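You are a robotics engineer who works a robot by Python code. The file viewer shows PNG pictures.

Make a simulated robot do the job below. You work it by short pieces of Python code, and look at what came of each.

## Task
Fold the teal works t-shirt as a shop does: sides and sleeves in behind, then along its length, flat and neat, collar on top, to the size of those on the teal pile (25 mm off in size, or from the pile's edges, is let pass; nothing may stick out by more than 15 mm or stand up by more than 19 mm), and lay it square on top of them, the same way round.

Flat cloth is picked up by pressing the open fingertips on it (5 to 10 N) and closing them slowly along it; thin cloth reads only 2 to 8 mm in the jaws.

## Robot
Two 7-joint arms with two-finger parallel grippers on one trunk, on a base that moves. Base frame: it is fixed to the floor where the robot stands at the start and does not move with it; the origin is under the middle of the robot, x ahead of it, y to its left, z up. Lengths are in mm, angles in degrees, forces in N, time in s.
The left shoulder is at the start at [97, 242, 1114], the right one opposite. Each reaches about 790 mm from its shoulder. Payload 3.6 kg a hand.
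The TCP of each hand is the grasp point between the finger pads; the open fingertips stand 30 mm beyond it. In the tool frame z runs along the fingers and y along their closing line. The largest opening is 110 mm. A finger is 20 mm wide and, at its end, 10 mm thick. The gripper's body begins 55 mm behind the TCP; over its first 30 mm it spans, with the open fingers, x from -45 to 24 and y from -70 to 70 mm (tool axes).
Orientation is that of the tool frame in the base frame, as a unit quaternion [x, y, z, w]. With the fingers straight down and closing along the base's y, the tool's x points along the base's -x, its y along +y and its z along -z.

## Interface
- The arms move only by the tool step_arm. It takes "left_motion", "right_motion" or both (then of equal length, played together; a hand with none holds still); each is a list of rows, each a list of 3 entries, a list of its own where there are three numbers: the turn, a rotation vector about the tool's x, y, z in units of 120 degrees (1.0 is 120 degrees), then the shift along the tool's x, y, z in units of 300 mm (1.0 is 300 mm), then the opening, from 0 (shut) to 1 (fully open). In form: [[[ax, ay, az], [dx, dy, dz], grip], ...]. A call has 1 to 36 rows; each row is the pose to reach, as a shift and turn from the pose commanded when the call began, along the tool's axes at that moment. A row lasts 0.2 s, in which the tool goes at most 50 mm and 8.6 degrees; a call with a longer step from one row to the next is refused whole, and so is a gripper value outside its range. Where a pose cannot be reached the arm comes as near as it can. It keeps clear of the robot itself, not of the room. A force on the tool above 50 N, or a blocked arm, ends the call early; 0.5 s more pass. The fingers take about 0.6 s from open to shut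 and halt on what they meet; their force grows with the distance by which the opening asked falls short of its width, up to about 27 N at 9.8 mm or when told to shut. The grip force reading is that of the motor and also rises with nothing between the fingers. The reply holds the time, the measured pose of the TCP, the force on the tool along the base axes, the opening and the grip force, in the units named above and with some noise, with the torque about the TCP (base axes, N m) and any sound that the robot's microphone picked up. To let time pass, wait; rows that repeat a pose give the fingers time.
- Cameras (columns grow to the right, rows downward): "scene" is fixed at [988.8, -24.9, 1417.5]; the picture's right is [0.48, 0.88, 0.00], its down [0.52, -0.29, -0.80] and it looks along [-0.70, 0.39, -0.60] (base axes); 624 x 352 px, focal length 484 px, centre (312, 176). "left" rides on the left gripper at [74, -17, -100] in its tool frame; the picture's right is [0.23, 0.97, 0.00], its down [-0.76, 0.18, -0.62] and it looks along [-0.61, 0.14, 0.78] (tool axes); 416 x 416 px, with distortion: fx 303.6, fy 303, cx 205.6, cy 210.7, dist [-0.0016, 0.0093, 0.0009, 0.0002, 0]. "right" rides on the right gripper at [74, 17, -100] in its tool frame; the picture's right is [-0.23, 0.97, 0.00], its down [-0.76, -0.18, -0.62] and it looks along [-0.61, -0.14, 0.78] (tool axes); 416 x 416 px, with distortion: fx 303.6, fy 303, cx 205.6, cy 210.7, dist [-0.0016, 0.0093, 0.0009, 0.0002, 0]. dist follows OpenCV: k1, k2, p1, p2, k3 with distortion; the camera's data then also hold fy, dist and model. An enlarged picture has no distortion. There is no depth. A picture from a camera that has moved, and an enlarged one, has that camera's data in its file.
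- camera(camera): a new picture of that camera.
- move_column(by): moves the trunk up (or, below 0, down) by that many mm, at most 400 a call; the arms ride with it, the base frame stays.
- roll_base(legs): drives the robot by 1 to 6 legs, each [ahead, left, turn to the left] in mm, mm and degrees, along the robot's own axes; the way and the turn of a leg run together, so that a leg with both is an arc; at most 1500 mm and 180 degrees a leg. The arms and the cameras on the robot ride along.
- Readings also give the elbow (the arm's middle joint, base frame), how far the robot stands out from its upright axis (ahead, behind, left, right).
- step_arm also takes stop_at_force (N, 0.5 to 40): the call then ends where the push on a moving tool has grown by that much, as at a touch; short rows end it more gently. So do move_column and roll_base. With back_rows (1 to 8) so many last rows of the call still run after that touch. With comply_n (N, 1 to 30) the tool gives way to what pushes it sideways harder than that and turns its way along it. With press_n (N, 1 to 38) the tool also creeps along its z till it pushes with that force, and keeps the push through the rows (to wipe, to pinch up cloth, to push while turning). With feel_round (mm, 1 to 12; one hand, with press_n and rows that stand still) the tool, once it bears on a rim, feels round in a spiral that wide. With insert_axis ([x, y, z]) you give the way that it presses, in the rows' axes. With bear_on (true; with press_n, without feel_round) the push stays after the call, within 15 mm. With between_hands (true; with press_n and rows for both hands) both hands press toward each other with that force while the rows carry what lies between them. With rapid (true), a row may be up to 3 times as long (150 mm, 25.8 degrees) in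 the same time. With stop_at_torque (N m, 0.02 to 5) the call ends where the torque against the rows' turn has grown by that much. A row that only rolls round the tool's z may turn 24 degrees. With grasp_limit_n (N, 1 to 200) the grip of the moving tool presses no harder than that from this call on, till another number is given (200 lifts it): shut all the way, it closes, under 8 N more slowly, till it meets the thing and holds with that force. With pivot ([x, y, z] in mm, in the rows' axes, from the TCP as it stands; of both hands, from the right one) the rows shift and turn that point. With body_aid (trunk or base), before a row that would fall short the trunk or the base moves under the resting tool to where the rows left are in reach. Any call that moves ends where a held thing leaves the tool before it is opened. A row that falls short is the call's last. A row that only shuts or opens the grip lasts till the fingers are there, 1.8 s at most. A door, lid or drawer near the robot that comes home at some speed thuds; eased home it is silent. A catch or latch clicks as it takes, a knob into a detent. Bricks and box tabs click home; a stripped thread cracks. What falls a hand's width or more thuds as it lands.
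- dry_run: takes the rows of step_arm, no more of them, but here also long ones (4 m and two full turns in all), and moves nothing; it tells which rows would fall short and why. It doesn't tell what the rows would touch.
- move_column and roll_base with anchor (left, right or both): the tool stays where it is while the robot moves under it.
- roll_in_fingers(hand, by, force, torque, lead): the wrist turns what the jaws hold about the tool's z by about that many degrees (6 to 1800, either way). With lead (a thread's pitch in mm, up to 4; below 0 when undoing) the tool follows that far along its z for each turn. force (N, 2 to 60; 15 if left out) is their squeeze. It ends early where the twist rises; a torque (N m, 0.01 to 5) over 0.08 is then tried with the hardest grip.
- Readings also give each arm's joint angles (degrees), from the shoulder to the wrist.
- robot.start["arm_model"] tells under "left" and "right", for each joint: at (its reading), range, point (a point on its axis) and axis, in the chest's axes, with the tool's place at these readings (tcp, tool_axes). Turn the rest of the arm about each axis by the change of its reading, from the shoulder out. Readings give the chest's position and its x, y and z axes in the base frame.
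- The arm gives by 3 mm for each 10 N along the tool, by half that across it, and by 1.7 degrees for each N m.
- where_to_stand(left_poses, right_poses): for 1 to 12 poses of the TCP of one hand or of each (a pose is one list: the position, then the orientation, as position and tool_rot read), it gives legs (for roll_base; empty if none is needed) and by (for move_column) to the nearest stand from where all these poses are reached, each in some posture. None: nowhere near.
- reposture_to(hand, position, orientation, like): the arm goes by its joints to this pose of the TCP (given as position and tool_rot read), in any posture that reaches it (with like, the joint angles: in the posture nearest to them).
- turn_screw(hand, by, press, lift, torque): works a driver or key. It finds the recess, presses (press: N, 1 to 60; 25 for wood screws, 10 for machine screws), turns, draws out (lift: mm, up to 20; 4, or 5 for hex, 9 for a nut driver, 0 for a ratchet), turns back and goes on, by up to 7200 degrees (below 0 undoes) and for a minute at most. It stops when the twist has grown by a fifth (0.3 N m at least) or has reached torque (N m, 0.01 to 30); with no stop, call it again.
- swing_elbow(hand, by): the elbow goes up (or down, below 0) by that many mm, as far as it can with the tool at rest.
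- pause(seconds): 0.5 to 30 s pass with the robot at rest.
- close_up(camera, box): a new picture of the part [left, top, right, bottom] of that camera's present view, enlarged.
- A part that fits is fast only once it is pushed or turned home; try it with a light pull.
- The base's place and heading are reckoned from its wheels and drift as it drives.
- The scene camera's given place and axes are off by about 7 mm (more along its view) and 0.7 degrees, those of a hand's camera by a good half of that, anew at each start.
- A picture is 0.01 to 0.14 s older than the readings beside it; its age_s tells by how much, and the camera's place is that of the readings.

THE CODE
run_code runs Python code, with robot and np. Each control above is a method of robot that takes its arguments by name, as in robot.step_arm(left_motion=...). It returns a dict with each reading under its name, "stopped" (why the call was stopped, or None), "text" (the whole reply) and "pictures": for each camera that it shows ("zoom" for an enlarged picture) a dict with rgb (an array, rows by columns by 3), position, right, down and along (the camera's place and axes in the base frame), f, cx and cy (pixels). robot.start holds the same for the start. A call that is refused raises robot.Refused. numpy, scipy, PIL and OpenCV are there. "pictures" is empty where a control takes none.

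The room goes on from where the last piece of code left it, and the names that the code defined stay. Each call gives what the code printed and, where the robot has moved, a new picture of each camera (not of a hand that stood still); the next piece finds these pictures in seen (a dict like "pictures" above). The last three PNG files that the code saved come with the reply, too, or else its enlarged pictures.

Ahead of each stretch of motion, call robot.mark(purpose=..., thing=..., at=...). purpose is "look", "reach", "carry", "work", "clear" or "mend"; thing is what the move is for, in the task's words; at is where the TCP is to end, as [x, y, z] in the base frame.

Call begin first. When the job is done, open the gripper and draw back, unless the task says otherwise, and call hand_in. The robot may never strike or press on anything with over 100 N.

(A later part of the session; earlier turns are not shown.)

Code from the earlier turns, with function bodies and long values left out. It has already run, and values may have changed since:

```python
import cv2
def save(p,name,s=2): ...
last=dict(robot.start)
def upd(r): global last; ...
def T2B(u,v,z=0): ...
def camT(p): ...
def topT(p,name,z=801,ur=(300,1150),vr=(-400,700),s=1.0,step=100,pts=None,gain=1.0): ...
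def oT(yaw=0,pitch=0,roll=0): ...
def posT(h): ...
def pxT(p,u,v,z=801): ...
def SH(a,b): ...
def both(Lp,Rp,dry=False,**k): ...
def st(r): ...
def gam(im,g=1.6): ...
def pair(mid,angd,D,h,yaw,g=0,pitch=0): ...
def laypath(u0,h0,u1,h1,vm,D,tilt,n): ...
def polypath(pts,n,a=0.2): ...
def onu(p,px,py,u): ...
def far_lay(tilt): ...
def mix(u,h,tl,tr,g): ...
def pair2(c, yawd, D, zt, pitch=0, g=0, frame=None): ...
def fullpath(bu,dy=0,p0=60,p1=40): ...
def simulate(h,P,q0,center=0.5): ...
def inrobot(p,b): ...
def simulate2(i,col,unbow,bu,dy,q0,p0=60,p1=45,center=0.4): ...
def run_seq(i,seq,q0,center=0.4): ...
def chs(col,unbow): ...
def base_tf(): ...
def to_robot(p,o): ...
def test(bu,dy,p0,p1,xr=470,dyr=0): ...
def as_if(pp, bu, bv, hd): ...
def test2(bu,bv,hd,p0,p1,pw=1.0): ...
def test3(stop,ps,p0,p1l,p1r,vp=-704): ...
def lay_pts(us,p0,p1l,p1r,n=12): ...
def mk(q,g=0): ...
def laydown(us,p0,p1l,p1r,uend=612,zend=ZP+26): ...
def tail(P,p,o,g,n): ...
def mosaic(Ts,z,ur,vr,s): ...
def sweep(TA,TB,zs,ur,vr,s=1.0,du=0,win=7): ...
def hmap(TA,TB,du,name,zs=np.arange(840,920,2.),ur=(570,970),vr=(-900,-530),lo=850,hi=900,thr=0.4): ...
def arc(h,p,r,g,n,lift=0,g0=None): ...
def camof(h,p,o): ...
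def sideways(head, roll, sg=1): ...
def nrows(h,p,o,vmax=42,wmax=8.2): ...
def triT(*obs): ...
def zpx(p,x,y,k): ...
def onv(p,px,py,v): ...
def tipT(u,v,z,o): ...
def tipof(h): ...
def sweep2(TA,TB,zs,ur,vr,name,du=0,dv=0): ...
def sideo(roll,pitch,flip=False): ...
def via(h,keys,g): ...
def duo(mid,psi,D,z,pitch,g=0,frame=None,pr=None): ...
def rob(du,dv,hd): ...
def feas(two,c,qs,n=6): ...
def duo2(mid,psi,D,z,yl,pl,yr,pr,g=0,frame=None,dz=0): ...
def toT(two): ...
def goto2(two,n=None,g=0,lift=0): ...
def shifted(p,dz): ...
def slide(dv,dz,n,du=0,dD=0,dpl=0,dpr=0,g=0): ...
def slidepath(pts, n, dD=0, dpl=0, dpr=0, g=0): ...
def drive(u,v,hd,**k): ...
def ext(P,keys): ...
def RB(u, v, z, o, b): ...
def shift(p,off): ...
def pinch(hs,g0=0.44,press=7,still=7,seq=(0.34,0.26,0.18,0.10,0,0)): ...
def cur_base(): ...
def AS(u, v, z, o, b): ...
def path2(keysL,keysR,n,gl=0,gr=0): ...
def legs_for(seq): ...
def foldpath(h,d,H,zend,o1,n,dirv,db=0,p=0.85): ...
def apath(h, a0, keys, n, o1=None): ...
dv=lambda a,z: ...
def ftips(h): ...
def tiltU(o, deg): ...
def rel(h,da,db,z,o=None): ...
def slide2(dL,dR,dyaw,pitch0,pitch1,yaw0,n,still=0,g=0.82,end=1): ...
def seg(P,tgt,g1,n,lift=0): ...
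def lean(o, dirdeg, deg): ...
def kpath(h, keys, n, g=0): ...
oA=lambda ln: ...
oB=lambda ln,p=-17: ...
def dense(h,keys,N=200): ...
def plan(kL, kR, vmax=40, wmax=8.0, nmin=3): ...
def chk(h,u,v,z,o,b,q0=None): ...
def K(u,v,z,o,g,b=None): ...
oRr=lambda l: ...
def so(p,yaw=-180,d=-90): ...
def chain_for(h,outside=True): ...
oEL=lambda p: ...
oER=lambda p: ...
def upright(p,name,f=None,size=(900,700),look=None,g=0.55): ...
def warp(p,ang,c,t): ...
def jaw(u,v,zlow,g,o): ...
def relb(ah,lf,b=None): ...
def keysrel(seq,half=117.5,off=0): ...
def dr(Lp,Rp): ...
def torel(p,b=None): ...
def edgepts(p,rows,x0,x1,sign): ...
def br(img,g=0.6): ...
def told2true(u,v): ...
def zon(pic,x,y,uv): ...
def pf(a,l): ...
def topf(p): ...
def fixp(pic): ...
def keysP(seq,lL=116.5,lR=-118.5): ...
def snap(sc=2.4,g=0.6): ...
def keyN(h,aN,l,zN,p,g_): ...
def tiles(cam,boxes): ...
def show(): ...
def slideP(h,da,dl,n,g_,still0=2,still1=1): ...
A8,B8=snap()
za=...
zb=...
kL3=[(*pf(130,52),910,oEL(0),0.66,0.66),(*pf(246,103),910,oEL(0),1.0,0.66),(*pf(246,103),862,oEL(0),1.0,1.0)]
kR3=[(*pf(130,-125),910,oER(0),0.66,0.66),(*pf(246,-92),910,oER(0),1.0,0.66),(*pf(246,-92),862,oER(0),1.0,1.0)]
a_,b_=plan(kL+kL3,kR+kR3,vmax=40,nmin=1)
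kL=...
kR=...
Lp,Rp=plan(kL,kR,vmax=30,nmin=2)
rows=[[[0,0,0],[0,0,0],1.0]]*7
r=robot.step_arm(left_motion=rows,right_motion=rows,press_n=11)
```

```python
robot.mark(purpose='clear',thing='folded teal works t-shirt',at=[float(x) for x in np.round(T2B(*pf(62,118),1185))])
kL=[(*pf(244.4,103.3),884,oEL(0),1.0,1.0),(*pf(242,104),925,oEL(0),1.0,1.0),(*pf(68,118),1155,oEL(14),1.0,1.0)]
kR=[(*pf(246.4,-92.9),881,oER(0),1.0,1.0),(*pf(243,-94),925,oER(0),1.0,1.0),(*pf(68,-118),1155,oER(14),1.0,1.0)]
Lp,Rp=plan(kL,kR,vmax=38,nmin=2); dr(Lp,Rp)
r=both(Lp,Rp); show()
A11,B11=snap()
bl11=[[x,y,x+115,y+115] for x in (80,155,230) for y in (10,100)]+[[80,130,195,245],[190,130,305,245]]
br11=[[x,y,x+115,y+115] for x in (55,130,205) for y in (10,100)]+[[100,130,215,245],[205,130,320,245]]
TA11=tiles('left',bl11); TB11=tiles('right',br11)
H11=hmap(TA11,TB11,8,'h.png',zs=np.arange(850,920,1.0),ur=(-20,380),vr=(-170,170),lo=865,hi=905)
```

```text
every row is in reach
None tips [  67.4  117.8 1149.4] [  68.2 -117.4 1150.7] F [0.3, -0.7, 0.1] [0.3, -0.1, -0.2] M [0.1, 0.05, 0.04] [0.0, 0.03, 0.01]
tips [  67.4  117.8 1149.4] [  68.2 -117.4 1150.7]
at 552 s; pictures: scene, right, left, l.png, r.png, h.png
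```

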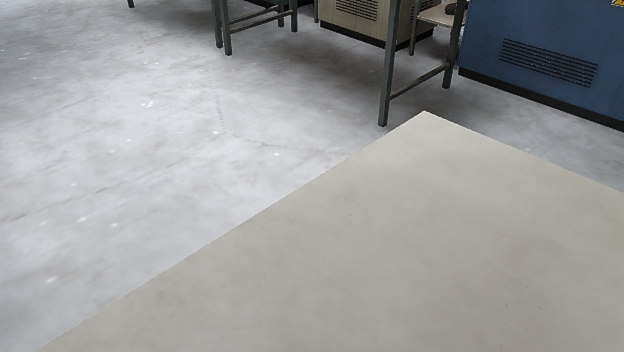

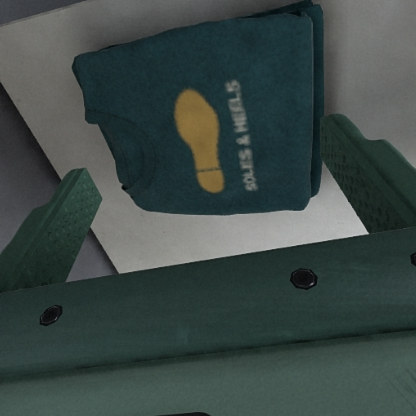

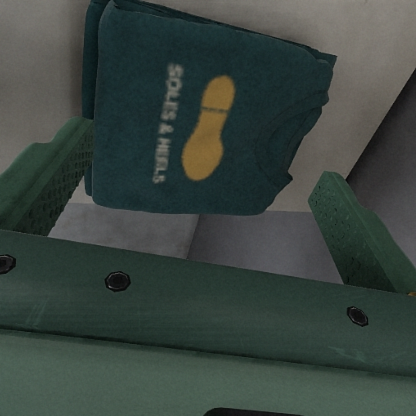

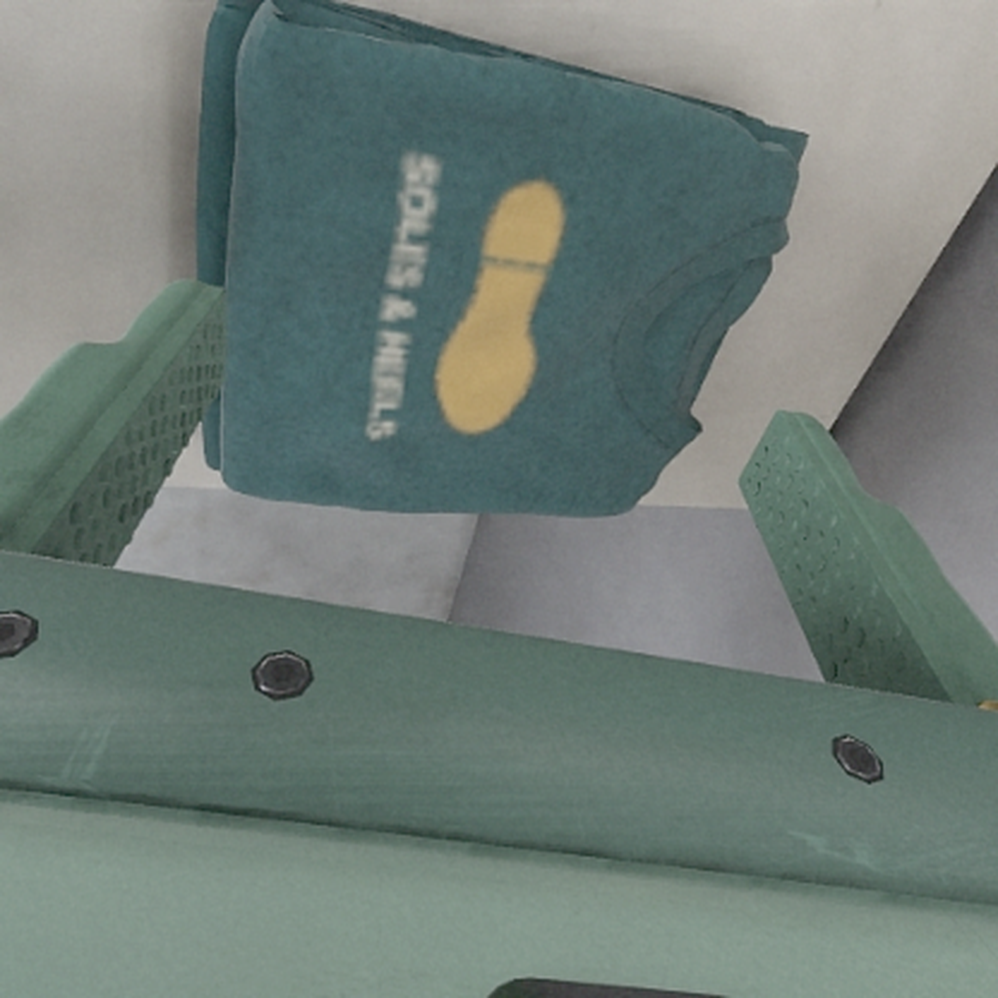

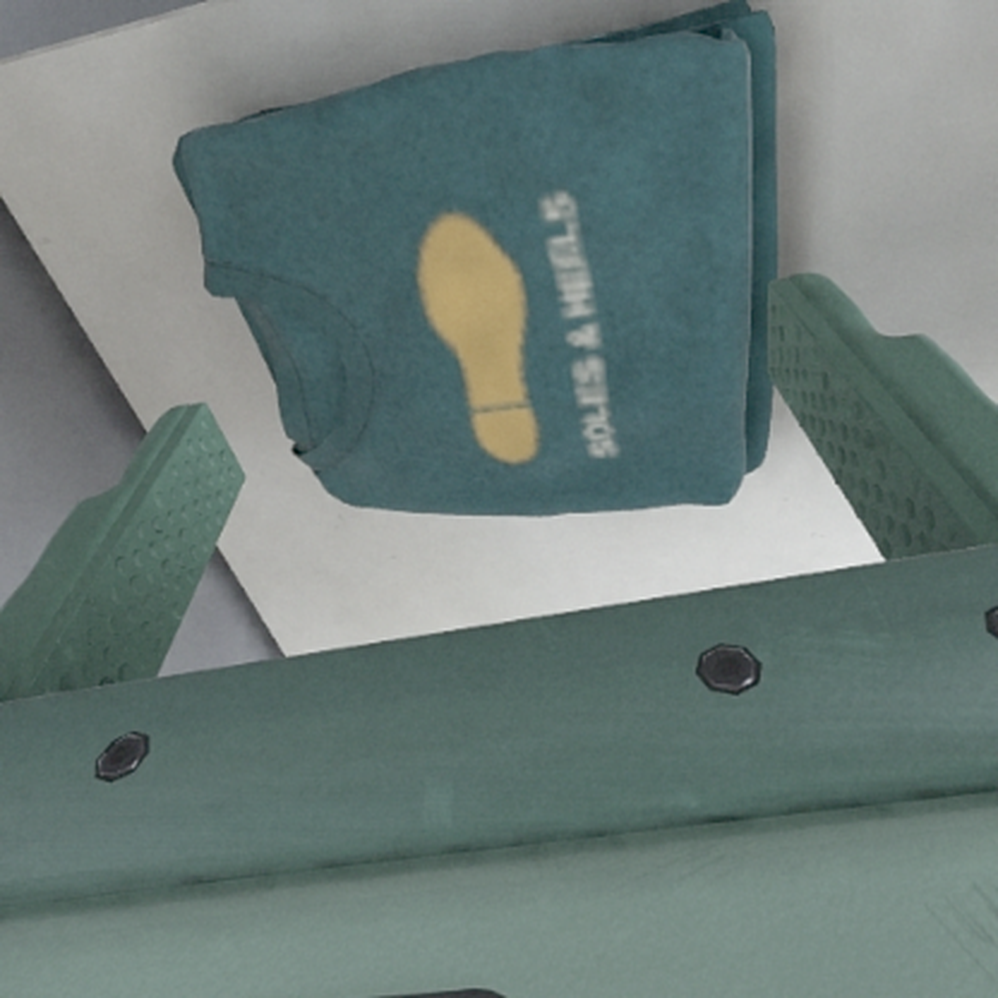

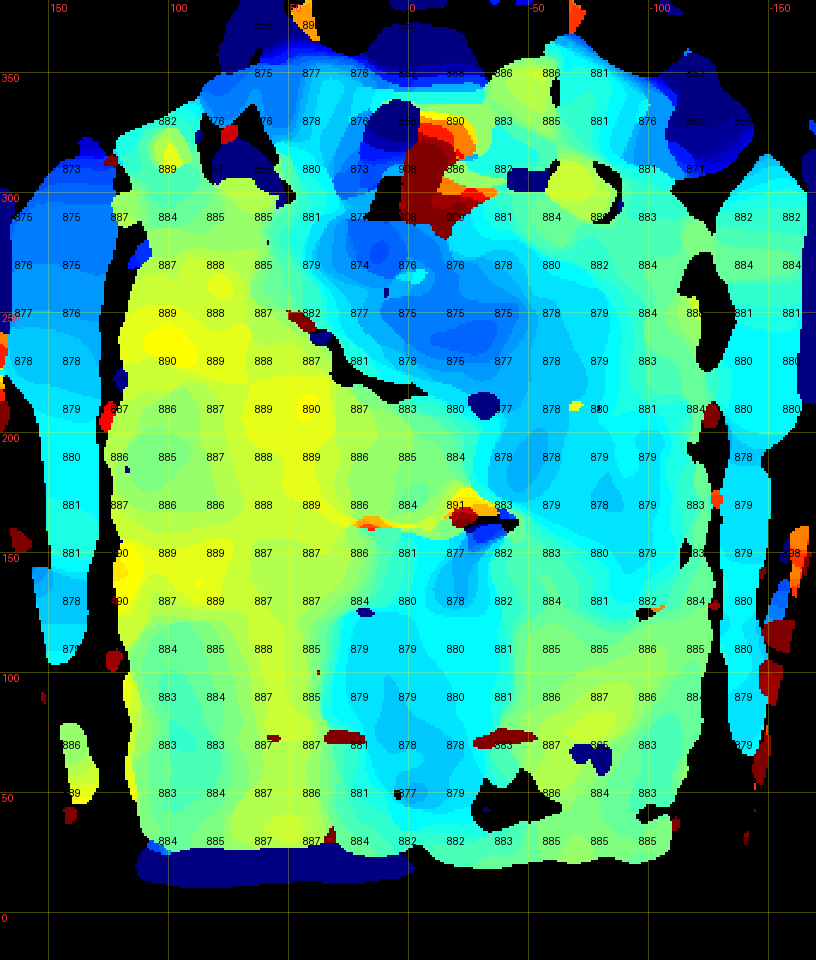

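```python
r=robot.pause(seconds=3); upd(r)
P={k_:robot.camera(camera=k_)['pictures'][k_] for k_ in ('left','right')}
A12,B12=fixp(P['left']),fixp(P['right'])
TA12=tiles('left',bl11); TB12=tiles('right',br11)
topT(A12,'a.png',878,(-40,400),(-190,190),s=2.2,step=25,gain=2)
topT(B12,'b.png',878,(-40,400),(-190,190),s=2.2,step=25,gain=2)
za=robot.close_up(camera='left',box=[240,80,350,210])['pictures']['zoom']; zb=robot.close_up(camera='right',box=[65,90,175,220])['pictures']['zoom']
save(np.hstack([br(za['rgb'],0.5),br(zb['rgb'],0.5)]),'z.png',1.8)
print('change',np.abs(cv2.GaussianBlur(A12['rgb'].astype(float),(0,0),1.5)-cv2.GaussianBlur(A11['rgb'].astype(float),(0,0),1.5)).mean())
print(last['left_width'],last['right_width'])
```

```text
change 10.069997574669848
110.2 109.8
at 555 s; pictures: scene, a.png, b.png, z.png
```

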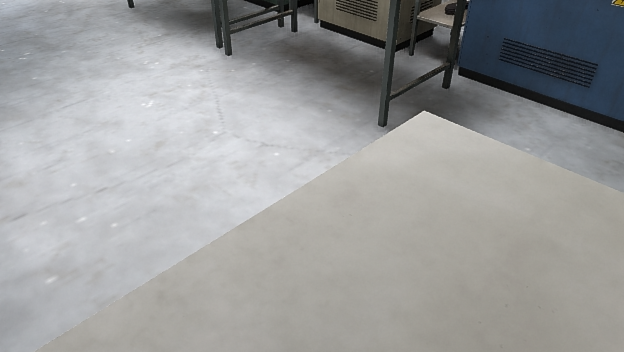

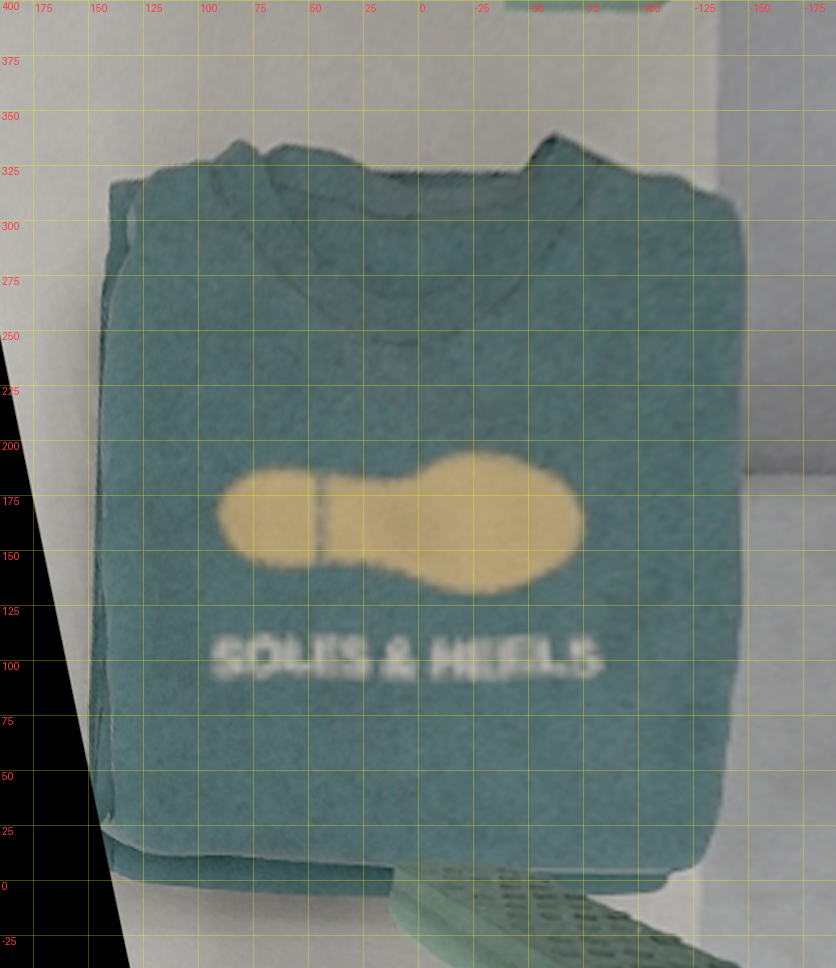

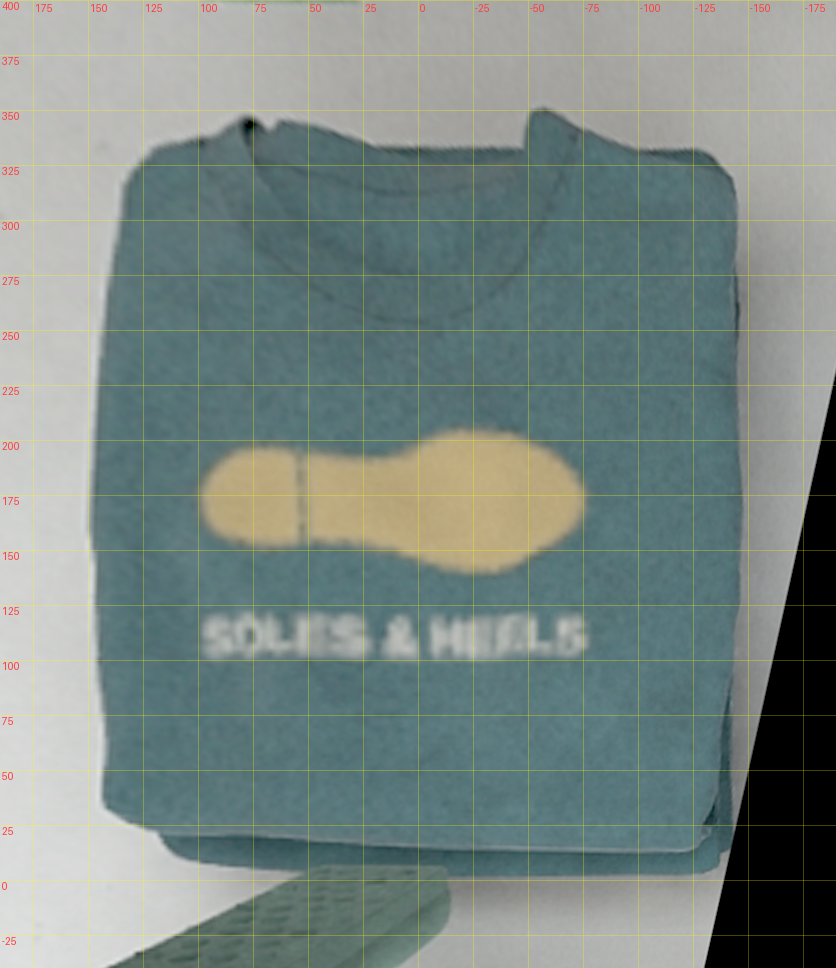

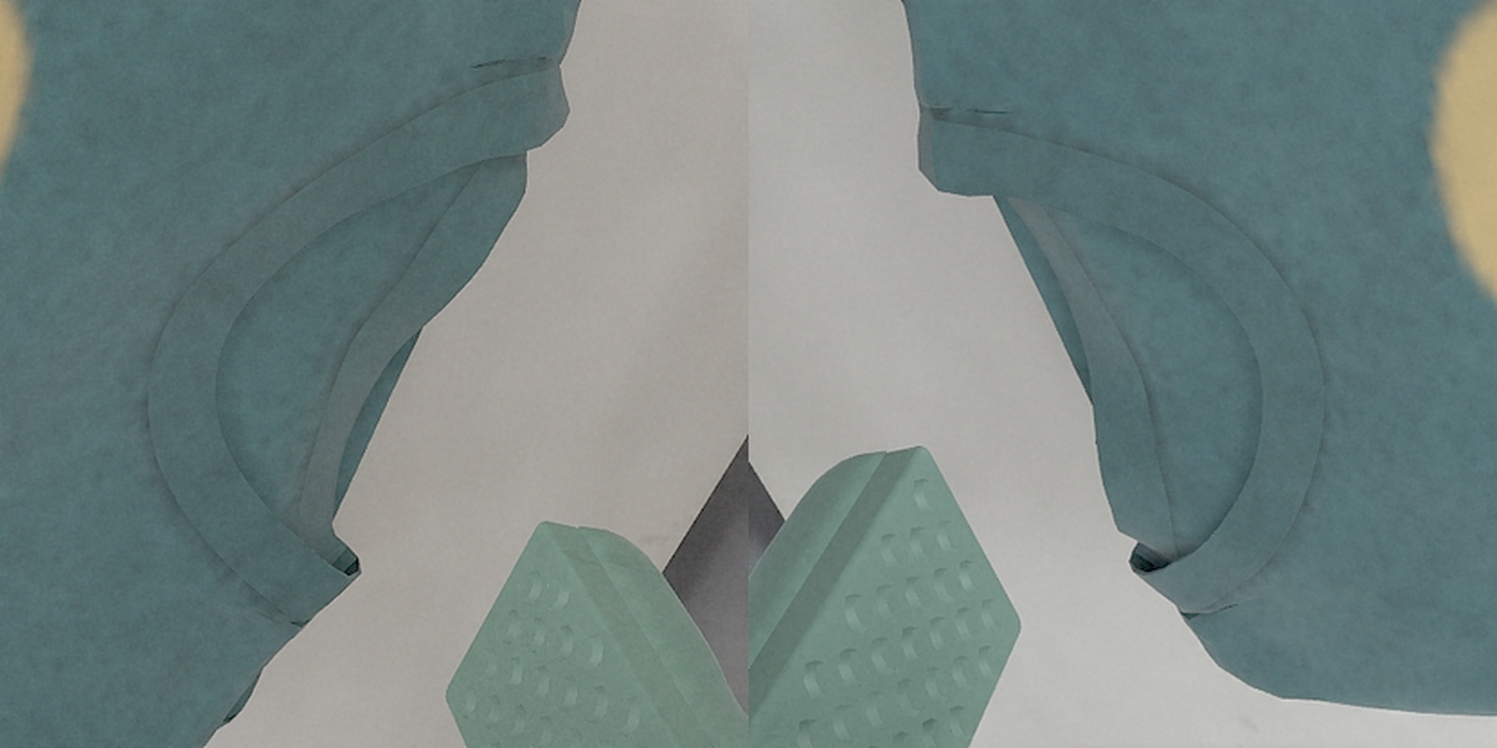

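Request:
hand_in()

```text
Handed in.
```

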